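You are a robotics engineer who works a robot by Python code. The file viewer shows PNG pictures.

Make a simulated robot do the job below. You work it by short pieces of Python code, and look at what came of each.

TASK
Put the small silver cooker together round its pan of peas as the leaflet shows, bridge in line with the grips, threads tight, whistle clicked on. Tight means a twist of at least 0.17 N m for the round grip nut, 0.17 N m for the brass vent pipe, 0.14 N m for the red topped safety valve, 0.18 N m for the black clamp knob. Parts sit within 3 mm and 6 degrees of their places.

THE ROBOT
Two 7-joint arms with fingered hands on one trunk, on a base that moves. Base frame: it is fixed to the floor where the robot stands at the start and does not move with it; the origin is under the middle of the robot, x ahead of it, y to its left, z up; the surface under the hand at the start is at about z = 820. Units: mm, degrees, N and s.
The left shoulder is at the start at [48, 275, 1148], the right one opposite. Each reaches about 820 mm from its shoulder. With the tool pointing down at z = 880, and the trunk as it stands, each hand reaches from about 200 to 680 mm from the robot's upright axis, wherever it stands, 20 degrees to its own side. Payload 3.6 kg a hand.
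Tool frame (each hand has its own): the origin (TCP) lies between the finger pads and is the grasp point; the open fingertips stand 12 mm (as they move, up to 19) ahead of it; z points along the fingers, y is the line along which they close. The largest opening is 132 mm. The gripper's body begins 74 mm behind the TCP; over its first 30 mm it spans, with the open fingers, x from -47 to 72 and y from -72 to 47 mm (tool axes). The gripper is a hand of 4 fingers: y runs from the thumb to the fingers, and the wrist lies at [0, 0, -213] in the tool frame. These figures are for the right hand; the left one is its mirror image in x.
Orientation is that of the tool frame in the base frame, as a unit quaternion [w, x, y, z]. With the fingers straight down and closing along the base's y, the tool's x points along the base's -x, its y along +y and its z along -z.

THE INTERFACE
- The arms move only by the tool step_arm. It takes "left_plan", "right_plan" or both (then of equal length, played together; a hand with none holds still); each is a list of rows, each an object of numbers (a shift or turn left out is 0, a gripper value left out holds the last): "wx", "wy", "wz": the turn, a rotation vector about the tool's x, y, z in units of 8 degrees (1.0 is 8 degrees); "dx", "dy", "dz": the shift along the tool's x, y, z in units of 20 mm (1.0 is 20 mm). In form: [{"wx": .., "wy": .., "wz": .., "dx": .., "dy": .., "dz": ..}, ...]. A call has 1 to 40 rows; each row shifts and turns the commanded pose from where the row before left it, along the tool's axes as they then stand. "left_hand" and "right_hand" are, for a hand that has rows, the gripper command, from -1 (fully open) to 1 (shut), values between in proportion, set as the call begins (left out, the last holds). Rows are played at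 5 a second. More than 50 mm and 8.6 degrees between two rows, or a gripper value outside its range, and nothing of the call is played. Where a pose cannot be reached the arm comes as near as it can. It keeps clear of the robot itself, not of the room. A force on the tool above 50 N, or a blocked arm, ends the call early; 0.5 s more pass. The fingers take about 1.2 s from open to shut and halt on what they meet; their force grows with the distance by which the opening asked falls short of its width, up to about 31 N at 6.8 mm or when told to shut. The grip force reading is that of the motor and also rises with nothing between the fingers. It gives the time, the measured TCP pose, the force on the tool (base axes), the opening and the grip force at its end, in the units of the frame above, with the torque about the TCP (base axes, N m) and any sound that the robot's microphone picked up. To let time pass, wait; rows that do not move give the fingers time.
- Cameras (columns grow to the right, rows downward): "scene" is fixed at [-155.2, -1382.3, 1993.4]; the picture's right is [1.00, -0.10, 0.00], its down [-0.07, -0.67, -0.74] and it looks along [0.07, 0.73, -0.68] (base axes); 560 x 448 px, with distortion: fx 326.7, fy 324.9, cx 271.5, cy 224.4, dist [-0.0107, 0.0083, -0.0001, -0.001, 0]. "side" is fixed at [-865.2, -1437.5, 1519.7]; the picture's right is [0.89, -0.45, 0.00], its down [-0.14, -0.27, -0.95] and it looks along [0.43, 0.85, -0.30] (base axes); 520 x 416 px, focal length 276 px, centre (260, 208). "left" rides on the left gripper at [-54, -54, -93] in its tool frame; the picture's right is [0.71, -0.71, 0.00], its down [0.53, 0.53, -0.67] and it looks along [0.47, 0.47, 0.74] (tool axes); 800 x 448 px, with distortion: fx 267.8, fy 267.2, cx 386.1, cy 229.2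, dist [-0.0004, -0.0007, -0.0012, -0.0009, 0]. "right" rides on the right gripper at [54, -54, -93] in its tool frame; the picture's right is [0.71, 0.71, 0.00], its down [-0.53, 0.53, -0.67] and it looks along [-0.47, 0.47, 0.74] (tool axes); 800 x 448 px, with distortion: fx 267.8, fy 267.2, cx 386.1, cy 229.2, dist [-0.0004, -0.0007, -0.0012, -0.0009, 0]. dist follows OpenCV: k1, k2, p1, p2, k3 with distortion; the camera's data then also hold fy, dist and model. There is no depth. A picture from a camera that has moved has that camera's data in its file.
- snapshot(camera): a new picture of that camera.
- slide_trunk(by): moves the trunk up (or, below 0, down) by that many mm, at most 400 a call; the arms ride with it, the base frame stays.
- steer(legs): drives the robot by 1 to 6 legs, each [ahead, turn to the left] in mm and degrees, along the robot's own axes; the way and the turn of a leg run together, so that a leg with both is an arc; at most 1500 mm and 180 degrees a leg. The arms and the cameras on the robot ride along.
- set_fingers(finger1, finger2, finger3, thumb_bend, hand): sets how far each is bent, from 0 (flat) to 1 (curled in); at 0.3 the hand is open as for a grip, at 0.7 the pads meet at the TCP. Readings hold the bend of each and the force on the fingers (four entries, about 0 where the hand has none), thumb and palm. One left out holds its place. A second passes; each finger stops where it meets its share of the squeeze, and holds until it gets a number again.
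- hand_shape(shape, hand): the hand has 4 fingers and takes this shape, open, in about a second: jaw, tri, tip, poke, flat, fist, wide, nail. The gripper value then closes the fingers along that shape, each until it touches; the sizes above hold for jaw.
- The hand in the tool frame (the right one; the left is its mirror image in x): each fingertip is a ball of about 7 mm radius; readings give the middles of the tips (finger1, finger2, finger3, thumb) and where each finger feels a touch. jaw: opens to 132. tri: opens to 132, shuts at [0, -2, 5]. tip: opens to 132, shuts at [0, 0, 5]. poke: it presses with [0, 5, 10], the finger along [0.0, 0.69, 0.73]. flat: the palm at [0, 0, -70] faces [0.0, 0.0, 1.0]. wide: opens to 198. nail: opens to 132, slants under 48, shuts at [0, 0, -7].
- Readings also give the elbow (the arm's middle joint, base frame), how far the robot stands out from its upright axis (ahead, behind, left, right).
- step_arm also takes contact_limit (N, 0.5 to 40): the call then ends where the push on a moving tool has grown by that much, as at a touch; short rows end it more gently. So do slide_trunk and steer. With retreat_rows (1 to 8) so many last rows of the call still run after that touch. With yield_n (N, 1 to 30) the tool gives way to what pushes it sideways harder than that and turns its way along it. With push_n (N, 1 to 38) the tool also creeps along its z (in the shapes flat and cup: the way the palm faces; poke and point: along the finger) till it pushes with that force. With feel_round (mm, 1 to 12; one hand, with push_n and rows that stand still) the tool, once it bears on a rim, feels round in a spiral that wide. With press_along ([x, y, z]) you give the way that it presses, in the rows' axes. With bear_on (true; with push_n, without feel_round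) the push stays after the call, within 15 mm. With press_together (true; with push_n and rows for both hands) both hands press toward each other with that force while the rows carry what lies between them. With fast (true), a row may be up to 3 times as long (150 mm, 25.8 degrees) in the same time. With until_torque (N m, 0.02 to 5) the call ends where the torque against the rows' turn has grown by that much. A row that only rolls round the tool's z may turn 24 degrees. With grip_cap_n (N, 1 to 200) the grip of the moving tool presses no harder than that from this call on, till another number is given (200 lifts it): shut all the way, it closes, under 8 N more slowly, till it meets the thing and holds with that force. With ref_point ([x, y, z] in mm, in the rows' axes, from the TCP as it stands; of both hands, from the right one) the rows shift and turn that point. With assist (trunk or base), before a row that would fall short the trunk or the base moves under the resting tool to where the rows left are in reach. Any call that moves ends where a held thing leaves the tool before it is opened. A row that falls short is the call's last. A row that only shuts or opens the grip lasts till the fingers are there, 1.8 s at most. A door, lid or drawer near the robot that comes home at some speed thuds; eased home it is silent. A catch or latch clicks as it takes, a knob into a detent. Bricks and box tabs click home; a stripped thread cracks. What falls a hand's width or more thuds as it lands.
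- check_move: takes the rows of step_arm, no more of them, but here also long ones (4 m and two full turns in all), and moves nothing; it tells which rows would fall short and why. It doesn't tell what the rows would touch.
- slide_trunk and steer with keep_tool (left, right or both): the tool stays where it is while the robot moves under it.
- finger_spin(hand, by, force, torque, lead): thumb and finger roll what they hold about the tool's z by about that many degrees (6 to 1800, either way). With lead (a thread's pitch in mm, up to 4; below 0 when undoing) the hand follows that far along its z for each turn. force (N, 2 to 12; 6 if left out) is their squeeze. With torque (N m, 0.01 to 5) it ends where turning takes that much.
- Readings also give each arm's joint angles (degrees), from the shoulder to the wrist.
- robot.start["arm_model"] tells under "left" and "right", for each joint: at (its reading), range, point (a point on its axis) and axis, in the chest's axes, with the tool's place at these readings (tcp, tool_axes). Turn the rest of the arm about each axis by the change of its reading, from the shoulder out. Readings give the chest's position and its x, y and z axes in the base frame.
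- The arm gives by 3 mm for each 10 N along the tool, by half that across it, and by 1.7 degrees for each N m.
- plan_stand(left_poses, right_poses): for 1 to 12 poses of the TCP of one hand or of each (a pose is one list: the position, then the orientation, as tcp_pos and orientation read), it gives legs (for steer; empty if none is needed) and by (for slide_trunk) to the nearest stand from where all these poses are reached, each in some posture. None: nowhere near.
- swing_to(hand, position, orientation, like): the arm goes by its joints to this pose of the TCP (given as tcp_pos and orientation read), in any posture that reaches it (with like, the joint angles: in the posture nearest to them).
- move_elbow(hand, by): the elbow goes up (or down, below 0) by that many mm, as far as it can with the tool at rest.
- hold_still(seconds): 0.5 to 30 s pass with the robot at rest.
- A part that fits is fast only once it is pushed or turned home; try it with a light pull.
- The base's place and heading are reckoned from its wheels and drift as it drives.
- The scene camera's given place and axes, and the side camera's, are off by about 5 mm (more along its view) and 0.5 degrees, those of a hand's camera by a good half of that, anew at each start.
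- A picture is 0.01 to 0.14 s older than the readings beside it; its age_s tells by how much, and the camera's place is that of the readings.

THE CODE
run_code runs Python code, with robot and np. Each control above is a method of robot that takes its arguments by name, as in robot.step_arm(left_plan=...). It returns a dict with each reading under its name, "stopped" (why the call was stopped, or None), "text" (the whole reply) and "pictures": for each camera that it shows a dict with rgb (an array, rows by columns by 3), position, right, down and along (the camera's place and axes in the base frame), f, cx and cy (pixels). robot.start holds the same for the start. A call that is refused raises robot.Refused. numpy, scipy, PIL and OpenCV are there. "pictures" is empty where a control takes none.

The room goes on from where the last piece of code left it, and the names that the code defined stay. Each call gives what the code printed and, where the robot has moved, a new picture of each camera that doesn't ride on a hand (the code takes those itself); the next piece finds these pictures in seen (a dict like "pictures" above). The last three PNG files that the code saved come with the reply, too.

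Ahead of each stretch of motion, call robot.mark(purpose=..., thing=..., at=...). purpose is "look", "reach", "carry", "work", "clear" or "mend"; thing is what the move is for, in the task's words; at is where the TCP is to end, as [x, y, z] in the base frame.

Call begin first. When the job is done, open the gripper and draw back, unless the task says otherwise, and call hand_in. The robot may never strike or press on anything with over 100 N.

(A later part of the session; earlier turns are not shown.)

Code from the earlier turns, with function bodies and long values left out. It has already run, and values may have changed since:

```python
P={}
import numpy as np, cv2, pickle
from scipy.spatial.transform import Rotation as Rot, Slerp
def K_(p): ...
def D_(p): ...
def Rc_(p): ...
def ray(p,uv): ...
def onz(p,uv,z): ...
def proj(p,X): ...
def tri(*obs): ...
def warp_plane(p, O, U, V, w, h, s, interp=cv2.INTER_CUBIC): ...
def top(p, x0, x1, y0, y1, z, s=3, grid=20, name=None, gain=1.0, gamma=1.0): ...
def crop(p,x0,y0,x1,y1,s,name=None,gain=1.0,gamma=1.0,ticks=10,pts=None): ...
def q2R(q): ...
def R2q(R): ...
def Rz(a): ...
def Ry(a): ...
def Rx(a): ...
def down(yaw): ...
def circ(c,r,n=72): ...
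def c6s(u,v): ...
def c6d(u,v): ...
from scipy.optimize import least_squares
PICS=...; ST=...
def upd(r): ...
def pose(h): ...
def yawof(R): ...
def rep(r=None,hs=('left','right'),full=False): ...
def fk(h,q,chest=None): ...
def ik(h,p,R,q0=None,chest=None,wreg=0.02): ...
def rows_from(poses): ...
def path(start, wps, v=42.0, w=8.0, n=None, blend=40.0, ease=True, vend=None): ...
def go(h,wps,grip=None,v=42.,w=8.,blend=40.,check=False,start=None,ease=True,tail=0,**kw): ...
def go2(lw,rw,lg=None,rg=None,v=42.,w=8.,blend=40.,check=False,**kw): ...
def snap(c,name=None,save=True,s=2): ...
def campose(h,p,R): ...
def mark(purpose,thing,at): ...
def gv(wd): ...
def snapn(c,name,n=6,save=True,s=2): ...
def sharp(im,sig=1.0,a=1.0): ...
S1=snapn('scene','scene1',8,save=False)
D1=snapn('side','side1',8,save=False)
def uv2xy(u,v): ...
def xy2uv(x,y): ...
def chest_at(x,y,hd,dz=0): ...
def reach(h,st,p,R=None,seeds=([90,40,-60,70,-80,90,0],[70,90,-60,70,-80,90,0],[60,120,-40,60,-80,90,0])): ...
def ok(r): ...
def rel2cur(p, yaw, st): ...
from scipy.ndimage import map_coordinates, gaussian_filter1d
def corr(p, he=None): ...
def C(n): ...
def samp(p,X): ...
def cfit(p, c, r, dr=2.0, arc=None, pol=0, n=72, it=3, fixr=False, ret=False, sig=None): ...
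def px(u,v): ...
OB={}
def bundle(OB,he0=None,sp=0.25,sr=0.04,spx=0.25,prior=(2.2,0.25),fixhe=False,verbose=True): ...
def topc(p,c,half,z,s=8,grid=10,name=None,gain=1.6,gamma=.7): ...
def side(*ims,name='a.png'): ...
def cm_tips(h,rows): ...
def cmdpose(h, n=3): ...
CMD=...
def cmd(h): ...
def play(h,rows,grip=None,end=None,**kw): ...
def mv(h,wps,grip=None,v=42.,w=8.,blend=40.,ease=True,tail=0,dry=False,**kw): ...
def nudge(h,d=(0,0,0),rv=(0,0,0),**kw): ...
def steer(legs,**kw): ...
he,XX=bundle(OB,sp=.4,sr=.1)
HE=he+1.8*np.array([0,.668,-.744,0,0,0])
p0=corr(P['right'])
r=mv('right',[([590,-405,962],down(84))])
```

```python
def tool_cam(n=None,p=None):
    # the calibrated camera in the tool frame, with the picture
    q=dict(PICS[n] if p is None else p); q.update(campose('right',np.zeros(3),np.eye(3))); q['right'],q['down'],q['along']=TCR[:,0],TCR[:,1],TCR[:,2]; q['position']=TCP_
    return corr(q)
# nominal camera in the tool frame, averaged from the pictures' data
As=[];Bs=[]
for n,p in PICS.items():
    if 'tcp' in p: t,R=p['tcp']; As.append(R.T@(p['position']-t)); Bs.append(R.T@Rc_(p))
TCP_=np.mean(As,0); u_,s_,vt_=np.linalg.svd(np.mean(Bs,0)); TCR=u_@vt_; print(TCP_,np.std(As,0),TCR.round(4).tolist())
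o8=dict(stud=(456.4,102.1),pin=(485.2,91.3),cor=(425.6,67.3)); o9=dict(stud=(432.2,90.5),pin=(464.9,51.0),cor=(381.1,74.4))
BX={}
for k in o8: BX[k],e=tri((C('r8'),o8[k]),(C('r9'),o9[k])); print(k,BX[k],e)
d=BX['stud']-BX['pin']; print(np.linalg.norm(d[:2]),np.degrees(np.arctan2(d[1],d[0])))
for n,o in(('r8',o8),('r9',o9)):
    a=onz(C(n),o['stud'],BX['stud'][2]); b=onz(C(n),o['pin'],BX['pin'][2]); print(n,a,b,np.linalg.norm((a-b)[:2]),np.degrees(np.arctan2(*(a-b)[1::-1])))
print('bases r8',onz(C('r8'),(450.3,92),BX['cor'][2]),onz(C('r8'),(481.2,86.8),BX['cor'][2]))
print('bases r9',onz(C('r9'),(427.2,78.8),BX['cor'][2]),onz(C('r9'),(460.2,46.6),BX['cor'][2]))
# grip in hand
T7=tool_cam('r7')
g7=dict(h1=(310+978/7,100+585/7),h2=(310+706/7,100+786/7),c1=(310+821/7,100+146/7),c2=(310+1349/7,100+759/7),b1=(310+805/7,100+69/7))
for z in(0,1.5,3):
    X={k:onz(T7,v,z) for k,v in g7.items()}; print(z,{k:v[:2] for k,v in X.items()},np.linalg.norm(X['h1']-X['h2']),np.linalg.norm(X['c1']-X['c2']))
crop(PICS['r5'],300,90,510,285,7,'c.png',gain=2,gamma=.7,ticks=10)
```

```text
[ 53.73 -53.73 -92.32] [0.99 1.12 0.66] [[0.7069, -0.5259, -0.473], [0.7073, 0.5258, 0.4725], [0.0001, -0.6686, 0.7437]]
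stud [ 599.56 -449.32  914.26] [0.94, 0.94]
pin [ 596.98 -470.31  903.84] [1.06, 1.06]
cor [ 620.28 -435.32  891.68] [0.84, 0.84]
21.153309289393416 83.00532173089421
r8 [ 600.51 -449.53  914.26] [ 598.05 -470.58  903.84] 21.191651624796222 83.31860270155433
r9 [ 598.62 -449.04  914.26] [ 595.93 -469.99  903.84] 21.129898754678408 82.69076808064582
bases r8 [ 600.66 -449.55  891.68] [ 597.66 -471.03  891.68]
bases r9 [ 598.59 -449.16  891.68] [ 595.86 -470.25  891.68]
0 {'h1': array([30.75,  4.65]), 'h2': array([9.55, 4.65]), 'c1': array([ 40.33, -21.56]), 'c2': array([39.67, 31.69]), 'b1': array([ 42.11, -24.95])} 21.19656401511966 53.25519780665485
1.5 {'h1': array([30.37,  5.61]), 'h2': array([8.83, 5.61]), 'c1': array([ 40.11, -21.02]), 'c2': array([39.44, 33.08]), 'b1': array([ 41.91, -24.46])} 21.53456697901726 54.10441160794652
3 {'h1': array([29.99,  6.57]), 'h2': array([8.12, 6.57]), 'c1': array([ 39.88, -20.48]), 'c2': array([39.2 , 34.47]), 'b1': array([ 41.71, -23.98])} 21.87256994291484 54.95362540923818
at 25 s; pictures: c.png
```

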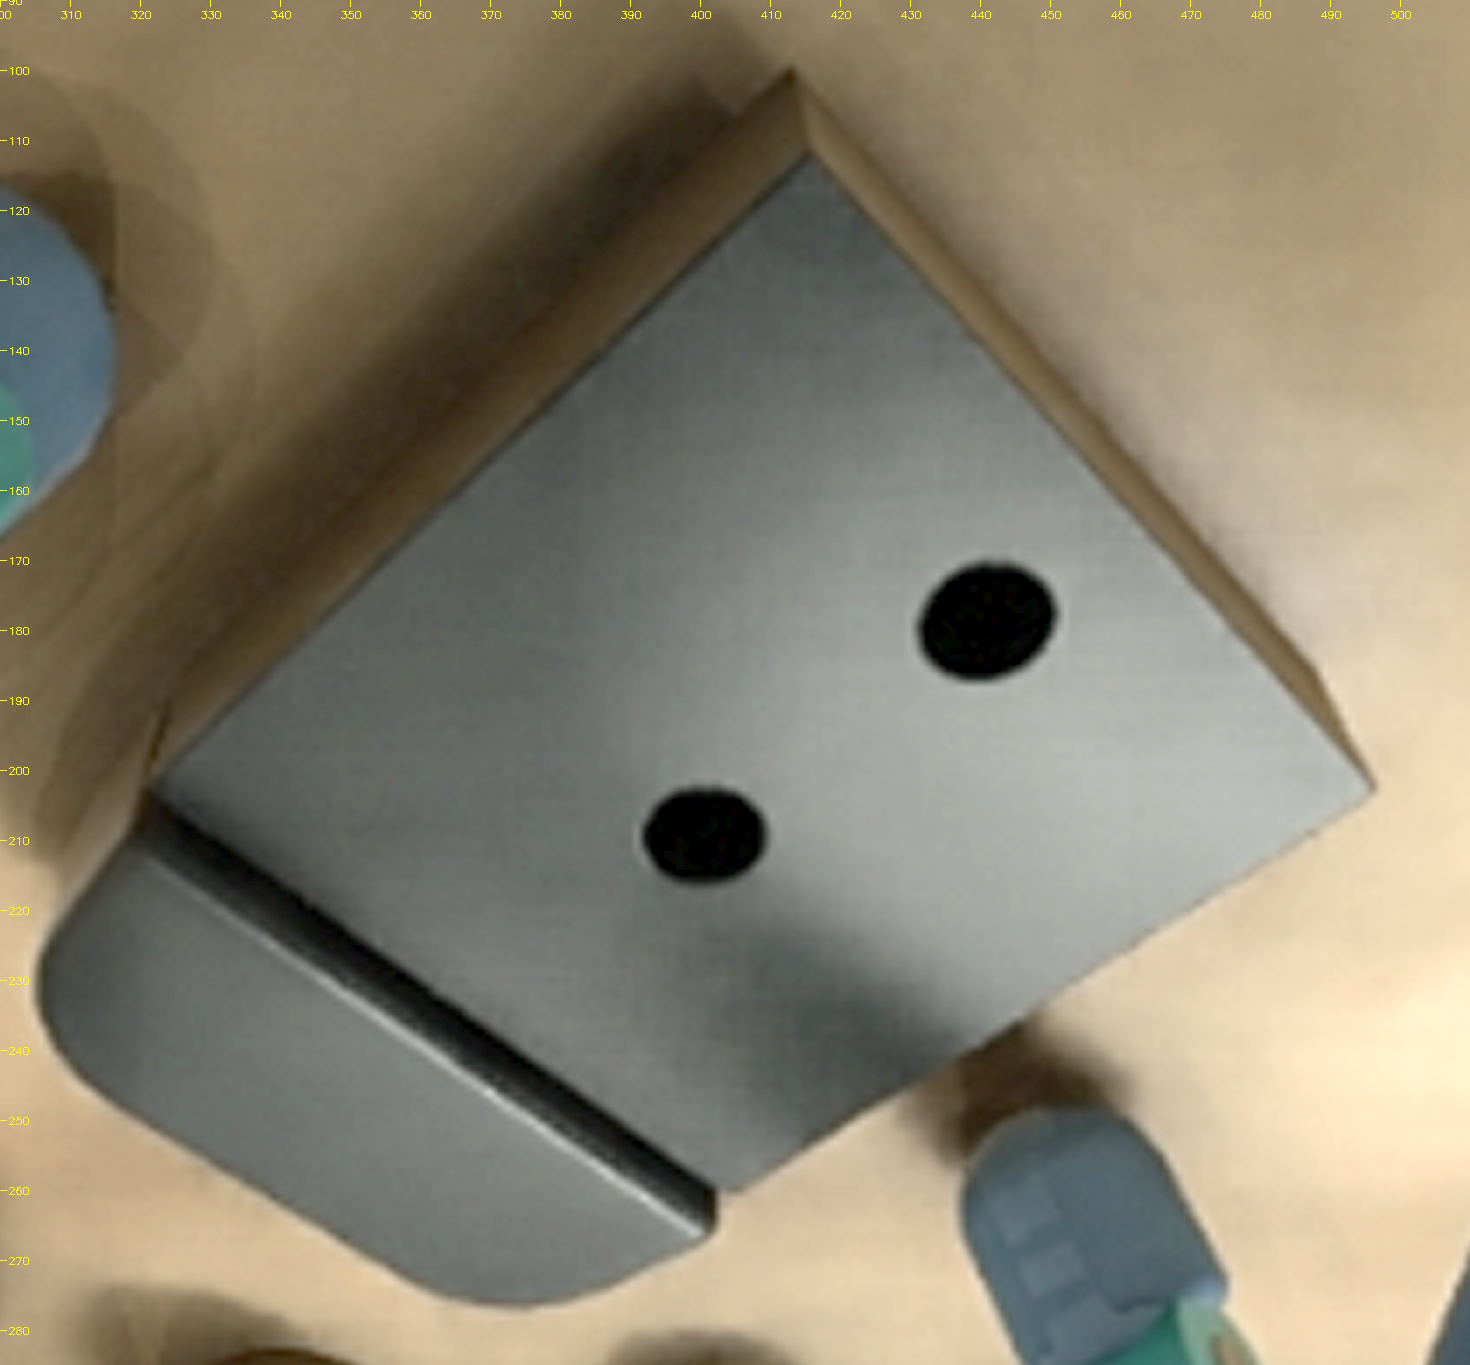

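```python
r=robot.snapshot(camera='right'); print(r.keys(), r['text'][:600]); print(r['pictures']['right']['position'],PICS['r9']['position'])
for n,p in PICS.items():
    if 'tcp' in p:
        t,R=p['tcp']; Rt=Rc_(p)@TCR.T; tt=p['position']-Rt@np.array([53.8,-53.8,-92.8]); print(n,'read',t,'cam-implied minus read',tt-t,np.degrees(Rot.from_matrix(Rt@R.T).as_rotvec()))
for n in('r8','r9'):
    for k,rr in(('seal',12),('washer',14.3),('nut',11)):
        if (n,k)==('r9','nut'): continue
        f=cfit(C(n),XX[k]+[0,0,1.8],rr,dr=3.5)
        if f: print(n,k,f['c']-XX[k]-[0,0,1.8],'r %.2f med %.2f n %d'%(f['r'],f['med'],f['n']))
```

```text
dict_keys(['stopped', 'text', 'taken', 'pictures']) taken
[ 636.8 -462.5 1054.2] [ 636.8 -462.5 1054.2]
leaf1 read [ 672.8 -494.7 1064.7] cam-implied minus read [ 0.72  2.49 -0.21] [ 0.01  0.01 -0.04]
r1 read [ 445.4 -226.7 1062.6] cam-implied minus read [ 0.31  0.23 -1.56] [-0.03 -0.05  0.04]
r2 read [ 606.7 -121.9 1061.9] cam-implied minus read [0.13 1.02 0.07] [ 0.12 -0.02  0.01]
r3 read [ 634.7 -127.8  995.1] cam-implied minus read [1.28 0.9  0.17] [ 0.02 -0.05 -0.04]
r4 read [ 652.6 -128.5  928.6] cam-implied minus read [ 0.88  0.16 -0.22] [ 0.02 -0.09 -0.03]
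r5 read [ 651.1 -129.5  843.4] cam-implied minus read [-0.24 -0.65 -0.08] [-0.13 -0.12  0.04]
r6 read [ 650.7 -128.9  847.7] cam-implied minus read [0.57 0.84 0.07] [ 0.08  0.02 -0.01]
r7 read [ 650.5 -130.5  895.6] cam-implied minus read [ 0.26  0.79 -0.78] [-0.12 -0.02  0.05]
r8 read [ 590.4 -399.5 1006.9] cam-implied minus read [ 1.76 -0.36 -0.44] [0.11 0.02 0.03]
r9 read [ 590.6 -405.7  962.9] cam-implied minus read [-1.44  2.15 -1.74] [ 0.04  0.03 -0.03]
r8 seal [-0.42 -2.05 -0.  ] r 12.50 med 0.24 n 47
r8 washer [-0.88 -1.42 -0.  ] r 14.53 med 0.25 n 57
r8 nut [-0.77 -1.61 -0.  ] r 11.60 med 0.21 n 72
r9 seal [-2.04 -3.4  -0.  ] r 12.03 med 0.25 n 72
r9 washer [-1.44 -2.39 -0.  ] r 14.14 med 0.20 n 72
at 25 s; pictures: none, as the robot has not moved
```

```python
lib6=r'''
TCP_=np.array([53.8,-53.8,-92.7])
def fuse(p):
    if 'tcp' not in p or 'raw' in p: return p
    p['raw']={k:np.array(p[k]) for k in('position','right','down','along')}
    t,R=p['tcp']; Rt=Rc_(p)@TCR.T; tt=p['position']-Rt@TCP_
    Rm=Rot.from_matrix([R,Rt]).mean([.35,.65]).as_matrix(); tm=(t+tt)/2
    p['tp']=(tm,Rm); p['position']=tm+Rm@TCP_; M=Rm@TCR; p['right'],p['down'],p['along']=M[:,0],M[:,1],M[:,2]
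    return p
def shot(name,n=4,save=True,s=2):
    p=snapn('right',name,n,save,s); p['cmd']=CMD.get('right'); fuse(p); pickle.dump(p,open(name+'.pkl','wb')); return corr(p)
'''
open('lib6.py','w').write(lib6); exec(lib6)
for p in PICS.values(): fuse(p)
for n in('r8','r9'):
    for k,rr in(('seal',12),('washer',14.3),('nut',11)):
        if (n,k) in(('r9','nut'),('r8','seal')): continue
        OB[k][n]=cfit(C(n),XX[k]+[0,0,1.8],rr,dr=3.5)['uv']
for k in o8: OB['n_'+k]={'r8':np.array(o8[k]),'r9':np.array(o9[k])}
def c7(u,v): return np.array([300+u/7,90+v/7])
# board corner
OB['bc']={'r3':np.array(px(1085,185)),'r8':np.array(px(517,411)),'r9':np.array(px(670,543))}
he,XX=bundle(OB,sp=.55,sr=.06,spx=.3)
d=XX['n_stud']-XX['n_pin']; print(np.linalg.norm(d[:2]),np.degrees(np.arctan2(d[1],d[0])),np.linalg.norm(XX['A1']-XX['A2']))
```

```text
he [-0.49 -1.77 -1.54 -0.07 -0.2   0.07] sd [0.5  1.68 1.84 0.1  0.12 0.1 ] rms px 0.15192595045706378
  pose r2 [ 0.09  0.06 -0.28  0.    0.01  0.01]
  pose r3 [-0.06 -0.14  0.22  0.01  0.01 -0.  ]
  pose r4 [ 0.41  0.47  0.07 -0.02  0.03 -0.01]
  pose r5 [-0.18  0.12  0.54  0.    0.01  0.01]
  pose r6 [ 0.16 -0.77  0.16  0.02  0.01  0.01]
  pose r7 [-0.02  0.1  -0.66 -0.01 -0.04  0.01]
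  pose r8 [-0.44  0.1  -0.28 -0.01 -0.04  0.03]
  pose r9 [ 0.01 -0.15  0.09  0.   -0.   -0.06]
   seal [692.24 -49.95 829.58]
   washer [648.03 -42.09 830.44]
   A1 [ 671.55 -150.92  842.01]
   A2 [ 656.21 -135.15  842.11]
   B1 [744.09 -63.22 842.99]
   B2 [743.05 -84.47 841.82]
   nut [ 571.05 -141.92  841.18]
   br1 [594.93  41.   851.89]
   br2 [602.59 100.5  851.72]
   br3 [610.01 161.08 850.81]
   triv [939.24 314.09 839.32]
   n_stud [ 597.95 -449.9   907.7 ]
   n_pin [ 595.05 -471.67  896.44]
   n_cor [ 619.77 -435.63  886.41]
   bc [ 518.19 -204.26  825.81]
21.963054454239003 82.39521479591996 21.999628234677115
at 25 s; pictures: none, as the robot has not moved
```

```python
HE=he+1.5*np.array([0,.668,-.744,0,0,0]); print(HE)
for k in XX: XX[k]=XX[k]+[0,0,1.5]
def onplane(p,uv,ax,val):
    o,d=ray(p,uv); return o+d*(val-o[ax])/d[ax]
T=tool_cam('r8')
for w_ in(8,10):
    print('w',w_)
    for nm,pts in {'tip idle f1':[(1147,335),(1221,149)],'wide f1 r2':[(1200,331),(1310,121)],'jaw open f1':[(1094,345),(1082,209)]}.items():
        print(nm,[onplane(T,px(*q),1,-w_).round(1).tolist() for q in pts])
    for nm,pts in {'thumb jaw open':[(465,343),(469,209)],'thumb w84':[(445,339),(577,290)],'thumb wide':[(343,329),(221,116)]}.items():
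        print(nm,[onplane(T,px(*q),0,w_).round(1).tolist() for q in pts])
# silhouette of finger 1's inner side on the mid plane
print([onplane(T,px(*q),1,0).round(1).tolist() for q in [(985,650),(1010,570),(1060,420),(1080,350),(1160,190),(1215,100),(1300,10),(1400,40),(1370,150)]])
side(top(C('r8'),470,700,-640,-420,932,s=4,grid=20,gain=1.0),top(C('r9'),470,700,-640,-420,932,s=4,grid=20,gain=1.0))
```

```text
[-0.49 -0.77 -2.65 -0.07 -0.2   0.07]
w 8
tip idle f1 [[63.0, -8.0, -43.4], [81.4, -8.0, -23.1]]
wide f1 r2 [[66.3, -8.0, -46.8], [86.8, -8.0, -28.8]]
jaw open f1 [[58.7, -8.0, -40.2], [68.4, -8.0, -14.7]]
thumb jaw open [[8.0, -58.9, -39.7], [8.0, -68.9, -15.3]]
thumb w84 [[8.0, -60.6, -40.9], [8.0, -51.9, -15.0]]
thumb wide [[8.0, -67.4, -47.5], [8.0, -88.2, -30.4]]
w 10
tip idle f1 [[62.6, -10.0, -45.5], [80.3, -10.0, -26.1]]
wide f1 r2 [[65.8, -10.0, -48.8], [85.5, -10.0, -31.5]]
jaw open f1 [[58.6, -10.0, -42.5], [67.9, -10.0, -18.1]]
thumb jaw open [[10.0, -58.7, -42.0], [10.0, -68.4, -18.6]]
thumb w84 [[10.0, -60.4, -43.2], [10.0, -52.1, -18.3]]
thumb wide [[10.0, -66.9, -49.5], [10.0, -86.8, -33.1]]
[[32.3, 0.0, -64.3], [38.1, 0.0, -56.5], [51.0, 0.0, -39.8], [57.7, 0.0, -30.5], [78.2, 0.0, -10.5], [91.5, 0.0, 0.2], [105.6, 0.0, 5.5], [102.9, 0.0, -14.9], [90.9, 0.0, -28.5]]
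at 25 s; pictures: a.png
```

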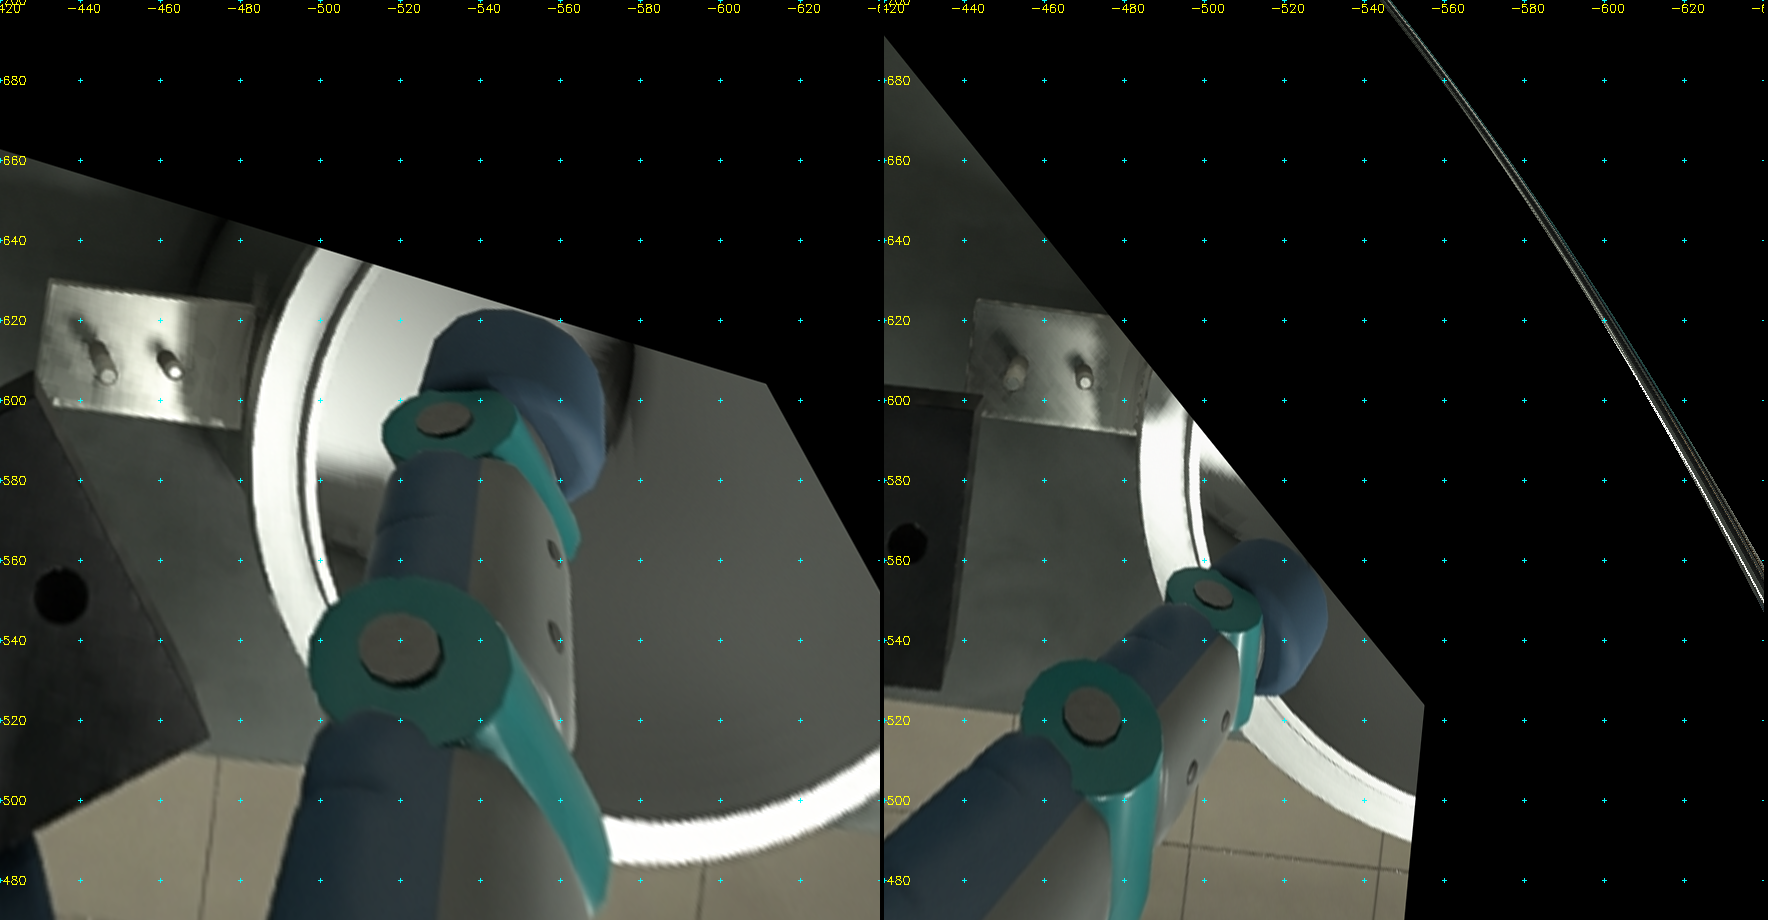

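```python
def edgepts(p,c,r,dr,arcs,pol=0,step=3,sig=1.5):
    out=[]
    for a0,a1 in arcs:
        a=np.radians(np.arange(a0,a1+.1,step)); rs=np.linspace(r-dr,r+dr,61); dirs=np.stack([np.cos(a),np.sin(a),0*a],1)
        X=np.array(c,float)+dirs[:,None,:]*rs[None,:,None]; I=samp(p,X); G=gaussian_filter1d(I,sig,axis=1,order=1)
        g=np.linalg.norm(G,axis=2) if pol==0 else pol*G.sum(2)
        for i in range(len(a)):
            if np.isnan(g[i]).any(): continue
            j=g[i].argmax(); m=g[i,j]
            if j<2 or j>58: continue
            lo=hi=j
            while lo>0 and g[i,lo-1]>.55*m: lo-=1
            while hi<60 and g[i,hi+1]>.55*m: hi+=1
            wv=g[i,lo:hi+1]-.55*m+1e-9; out.append(proj(p,np.array(c,float)+dirs[i]*(rs[lo:hi+1]*wv).sum()/wv.sum())[0])
    return np.array(out)
def rays(p,uv):
    n=cv2.undistortPoints(np.array(uv,float).reshape(-1,1,2),K_(p),D_(p)).reshape(-1,2); return np.array(p['position']),np.c_[n,np.ones(len(n))]@Rc_(p).T
def circ3(data,x0,fix=()):
    rr=[rays(p,uv) for p,uv in data]; x0=np.array(x0,float); free=[i for i in range(4) if i not in fix]
    def f(y):
        x=x0.copy(); x[free]=y
        return np.concatenate([np.linalg.norm((o+d*((x[2]-o[2])/d[:,2:]))[:,:2]-x[:2],axis=1)-x[3] for o,d in rr])
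    s=least_squares(f,x0[free],loss='cauchy',f_scale=.4); x=x0.copy(); x[free]=s.x; return x,float(np.median(np.abs(f(s.x))))
c=[584,-586,932]
eo=[(C('r8'),edgepts(C('r8'),c,103,4,[(62,115),(176,195)],pol=-1)),(C('r9'),edgepts(C('r9'),c,103,4,[(78,112),(138,158)],pol=-1))]
print('outer',circ3(eo,c+[103]))
ei=[(C('r8'),edgepts(C('r8'),c,89,3,[(176,195)],pol=1)),(C('r9'),edgepts(C('r9'),c,89,3,[(138,158)],pol=1)),(C('r8'),edgepts(C('r8'),c,87.5,2,[(92,112)],pol=1))]
print('inner',circ3(ei,c+[89]))
crop(PICS['r8'],500,0,600,200,7,'a.png',gain=.9,gamma=1.5)
crop(PICS['leaf1'],200,0,400,110,8,'b.png',gain=1.5,gamma=1.)
```

```text
outer (array([ 581.37, -586.59,  927.63,  102.  ]), 0.0728795402904936)
inner (array([ 582.  , -584.62,  933.19,   86.27]), 0.057734476002721635)
at 25 s; pictures: a.png, b.png
```

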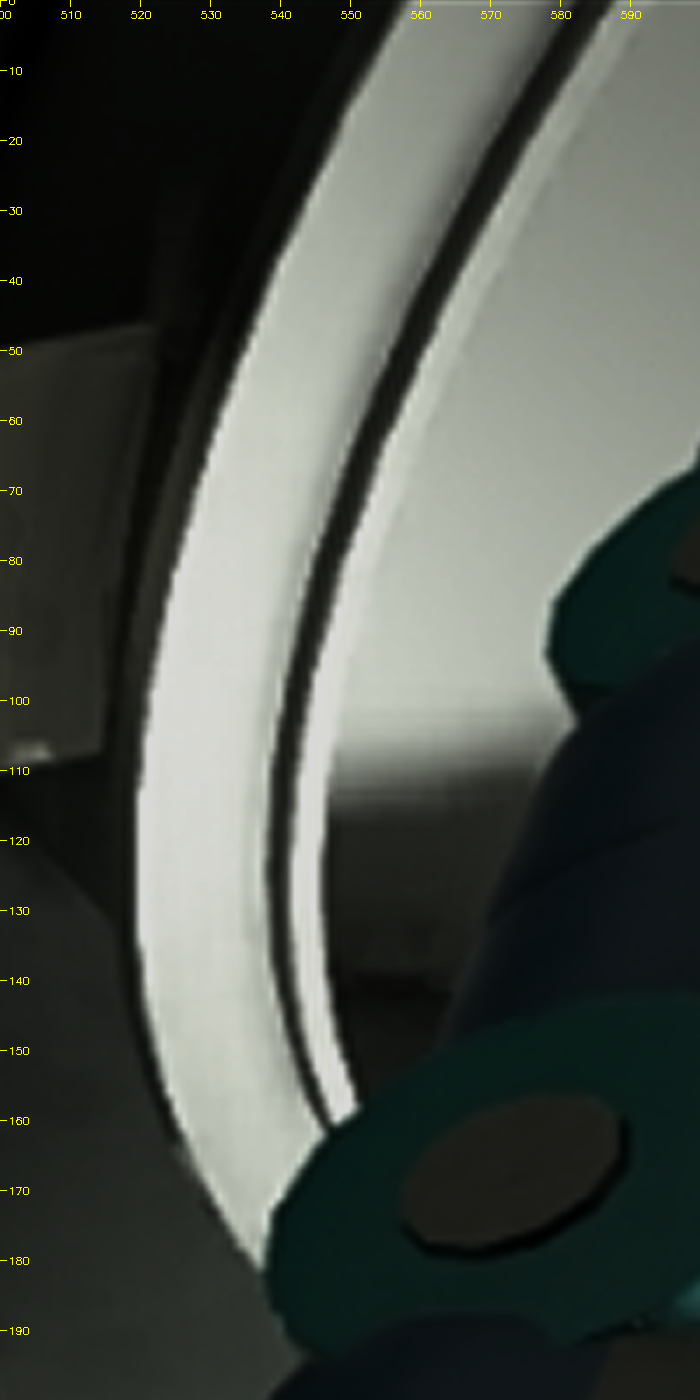

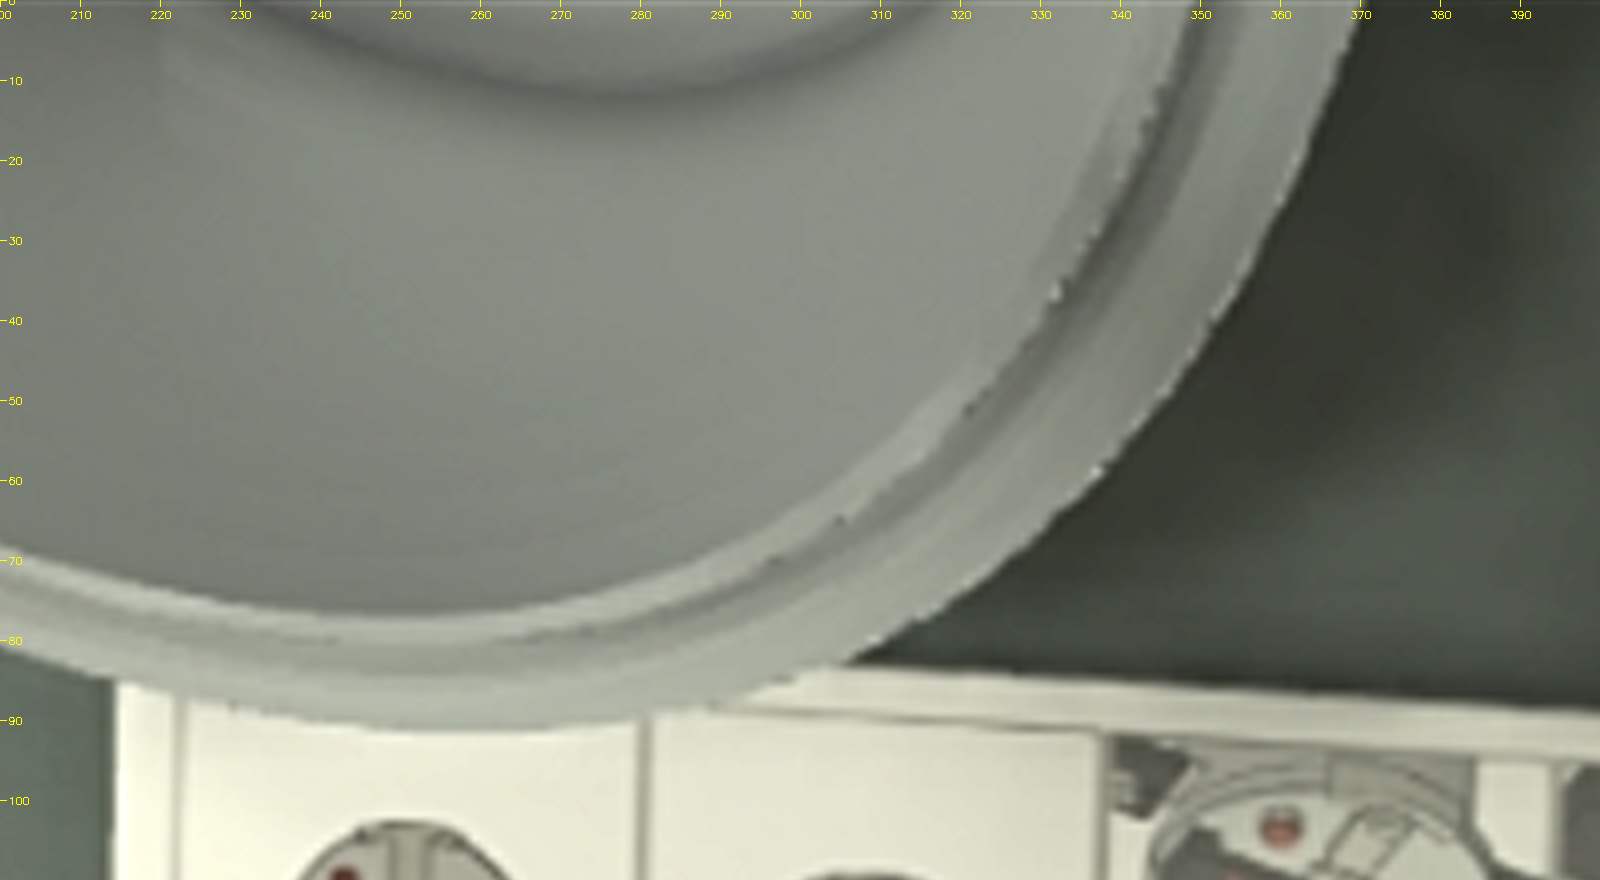

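```python
g5=dict(h1=c7(988,621),h2=c7(705,835),c1=c7(811,150),c2=c7(1378,789),b1=c7(792,66),s1=c7(150,790))
p5=C('r5'); M={k:onz(p5,v,843.5) for k,v in g5.items() if k!='b1'}
ex=(M['h1']-M['h2']); print(np.linalg.norm(ex)); sc=22/np.linalg.norm(ex); ex/=np.linalg.norm(ex); Bm=np.array([ex,np.cross([0,0,-1],ex),[0,0,-1]])
GM={k:Bm@(v-M['h2'])*sc for k,v in M.items()}; print(GM)
o,d=ray(p5,g5['b1']); t=((M['c1']-o)[:2]@d[:2])/(d[:2]@d[:2]); print('thickness',843.5-(o+d*t)[2])
GM=dict(h1=[22,0,0],h2=[0,0,0],c1=[31.7,-27.4,0],c2=[31.7,27.4,0],b1=[31.7,-27.4,12.])
def pnp(p,model,obs,t0,R0_=np.eye(3),srot=3.):
    ks=[k for k in obs if k in model]; X=np.array([model[k] for k in ks],float); U=np.array([obs[k] for k in ks],float)
    def f(x): return np.r_[((proj(p,(R0_@Rot.from_rotvec(np.radians(x[3:])).as_matrix()@X.T).T+x[:3])-U)/.3).ravel(),x[3:5]/srot]
    s=least_squares(f,np.r_[t0,0,0,0]); print('   pnp t',s.x[:3],'rot',s.x[3:],'res px',np.abs(f(s.x)[:-2]*.3).max().round(2))
    return s.x[:3],R0_@Rot.from_rotvec(np.radians(s.x[3:])).as_matrix()
T7=tool_cam('r7'); pnp(T7,GM,g7,[8,6,3])
T9=tool_cam('r9')
for k,x in(('h1',30),('h2',8)):
    a=cfit(T7,[x,6.5,3],3.9,dr=1.5);b=cfit(T9,[x,6.5,3],3.9,dr=1.5);print(a['uv'],b['uv'],g7[k])
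```

```text
22.19297788403095
{'h1': array([22.,  0.,  0.]), 'h2': array([0., 0., 0.]), 'c1': array([ 31.7, -26.9,   0. ]), 'c2': array([31.86, 26.39,  0.  ]), 's1': array([-21.99, -26.52,   0.  ])}
thickness 13.249415013450403
   pnp t [8.1  6.85 3.9 ] rot [-1.2   0.33  0.79] res px 0.41
[449.74 183.75] [449.82 183.09] (449.7142857142857, 183.57142857142856)
[410.84 212.47] [410.96 211.95] (410.8571428571429, 212.28571428571428)
at 25 s; pictures: none, as the robot has not moved
```

```python
GM=dict(h1=[22,0,0],h2=[0,0,0],c1=[31.8,-26.65,0],c2=[31.8,26.65,0],b1=[31.8,-26.65,13.])
tg,Rg=pnp(T7,GM,{k:np.array(v)+[.05,-.5] for k,v in g7.items()},[8,6,3])
def place_pose(target,Rw,tg,Rg):
    # tool pose that gives the held part the pose (target,Rw)
    Rt=Rw@Rg.T; return np.array(target)-Rt@tg,Rt
stud=XX['n_stud'].copy(); ang=82.8
pt,Rt=place_pose([stud[0],stud[1],888+13],down(ang),tg,Rg); print(pt,yawof(Rt),Rt[:,2])
out=np.array([np.cos(np.radians(ang)),np.sin(np.radians(ang)),0])
mark('carry','grip',pt)
r=mv('right',[(pt+out*8+[0,0,36],Rt),(pt+[0,0,28],Rt)],v=20,blend=6); rep(r,'right')
shot('r10')
```

```text
pnp t [8.29 6.41 3.49] rot [-3.08  0.35  0.26] res px 0.32
[ 605.11 -442.44  904.88] 83.06297203346955 [ 0.05 -0.   -1.  ]
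   -> off target by [ 1.19 -0.56  1.12] [0.16 0.01 0.05]
stopped: None t 25.8
right p [ 606.3 -443.   934. ] yaw 83.1 z [0.054, 0.002, -0.999] F [0.9, -0.9, -1.3] T [0.02, -0.03, -0.03] w 85.2 g 4.0 fingers ff [0.1, 4.2, 0.1, 0.1, 4.3, 0.1] q [55.8, 107.6, -64.2, 107.7, -77.7, 72.2, 36.1]
   right_touch : [None, [0.7, 33.8, 6.9], None, [0.1, -20.1, 10.8]]
   right joints allow a turn about the tool's z of : [130.0, -200.0]
at 26 s; pictures: scene, side, r10.png
```

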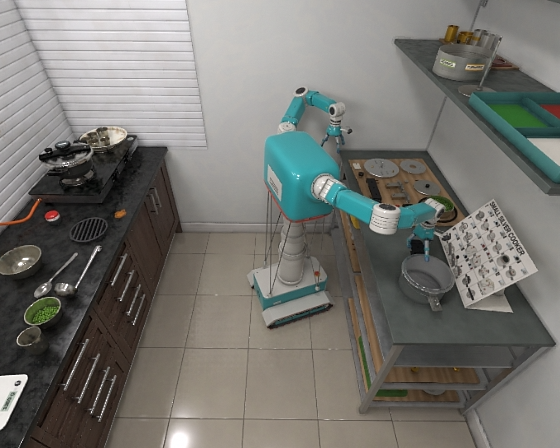

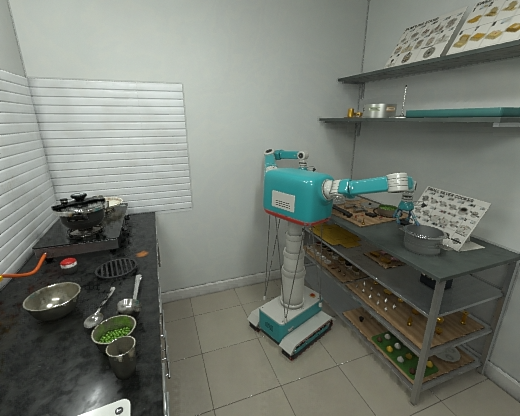

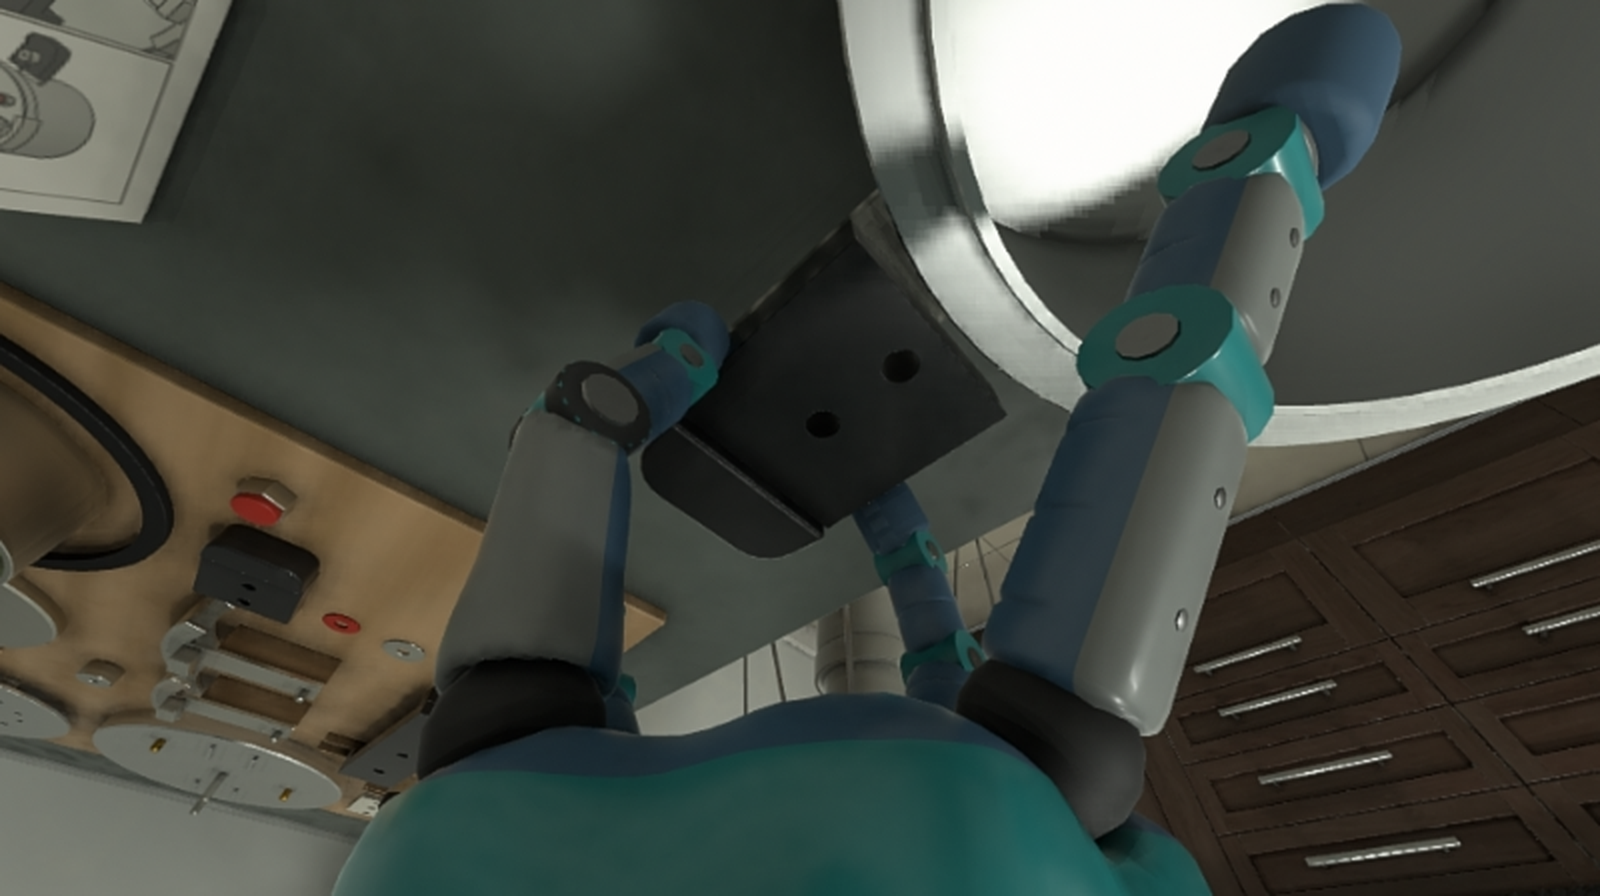

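```python
print(PICS['r10']['tp'][0]-CMD['right'][0])
r=mv('right',[(pt+[-.7,.3,23],Rt),(pt+[-.7,.3,-3],Rt)],v=4,blend=2,ease=False,contact_limit=3); rep(r,'right')
shot('r11')
```

```text
[ 1.6  -0.68  0.2 ]
   -> off target by [-0.21  1.34  0.02] [-0.01 -0.15  0.04]
stopped: stopped in row 8 (right hand): the force on the tool changed by as much as was asked; the commanded pose now lies on the row's line, as far along as the tool got t 28.2
right p [ 604.2 -440.8  901.9] yaw 83.1 z [0.057, -0.001, -0.998] F [0.9, -0.6, 2.3] T [-0.03, -0.03, -0.05] w 85.2 g 4.9 fingers ff [0.1, 4.5, 0.0, 0.0, 5.0, 0.0] q [53.0, 105.9, -65.8, 108.3, -80.2, 67.8, 37.4]
   right_touch : [None, [0.1, 34.1, 6.8], None, [0.6, -20.0, 11.2]]
   right joints allow a turn about the tool's z of : [130.0, -210.0]
   stopped in row 8 (right hand) : the force on the tool changed by as much as was asked; the commanded pose now lies on the row's line, as far along as the tool got
at 28 s; pictures: scene, side, r11.png
```

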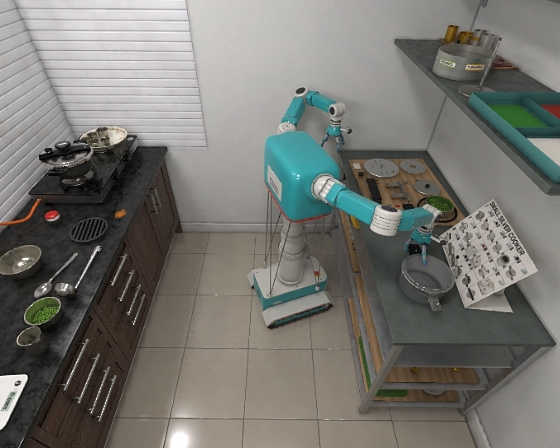

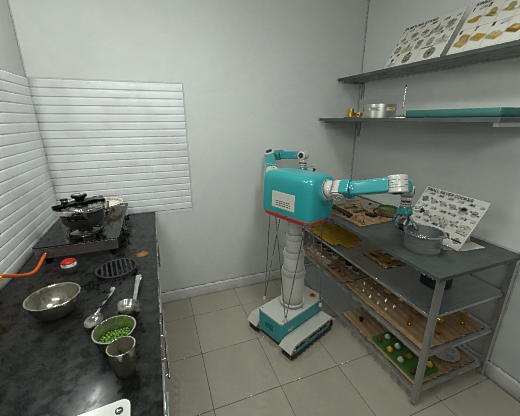

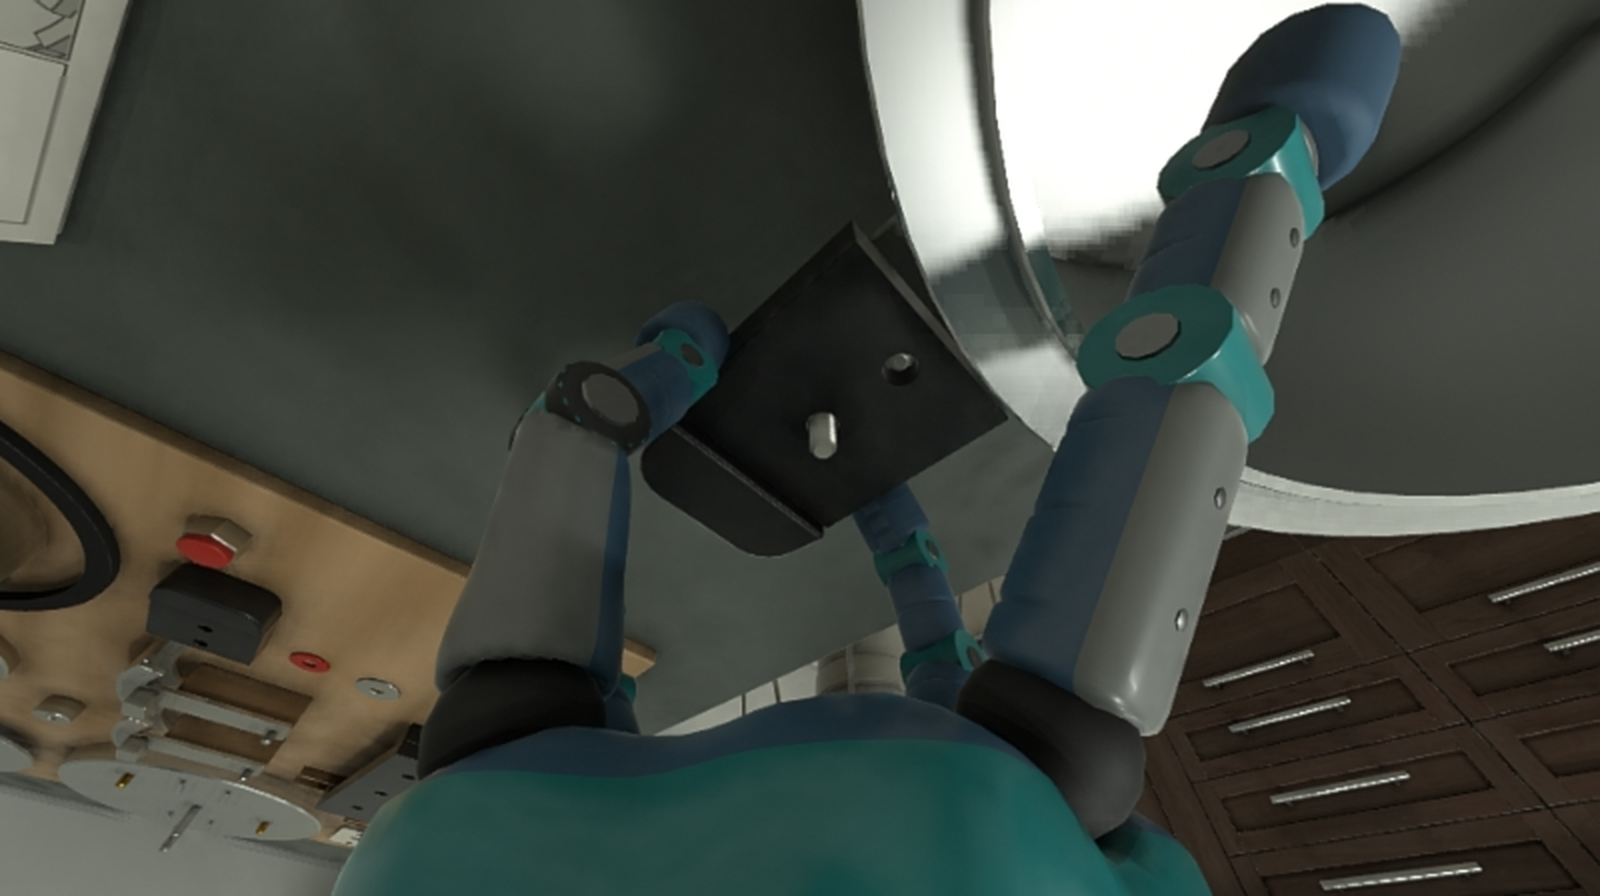

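```python
mark('clear','grip',[604,-430,970])
r=upd(robot.set_fingers(finger2=0.42,thumb_bend=0.42,finger3=0.42,hand='right')); rep(r,'right'); print(ST['right_fingertips'],ST['right_bend'])
shot('r12',save=True)
# clamp 1 and valve next to the second grip
side(top(C('r3'),690,800,-200,40,843.5,s=4,grid=10,gain=1.6,gamma=.7),name='a.png')
side(top(C('r2'),690,800,-200,40,843.5,s=4,grid=10,gain=1.6,gamma=.7),name='b.png')
```

```text
stopped: None t 29.5
right p [ 604.  -442.2  902.4] yaw 83.1 z [0.055, 0.001, -0.998] F [0.3, -0.8, -0.3] T [-0.03, 0.01, 0.0] w 94.8 g 0.1 fingers ff [0.1, 0.1, 0.0, 0.0, 0.1, 0.0] q [52.9, 105.8, -65.9, 108.2, -80.2, 67.8, 37.4]
   left_mean force : [0.31, 0.13, -0.16]
   right_mean force : [-0.19, -0.4, 0.37]
[[95.8, 0.2, -7.6], [0.4, 52.7, 4.5], [-56.4, -0.5, 5.7], [0.3, -53.3, 5.5]] [0.06, 0.42, 0.4, 0.38]
at 29 s; pictures: scene, side, r12.png, a.png, b.png
```

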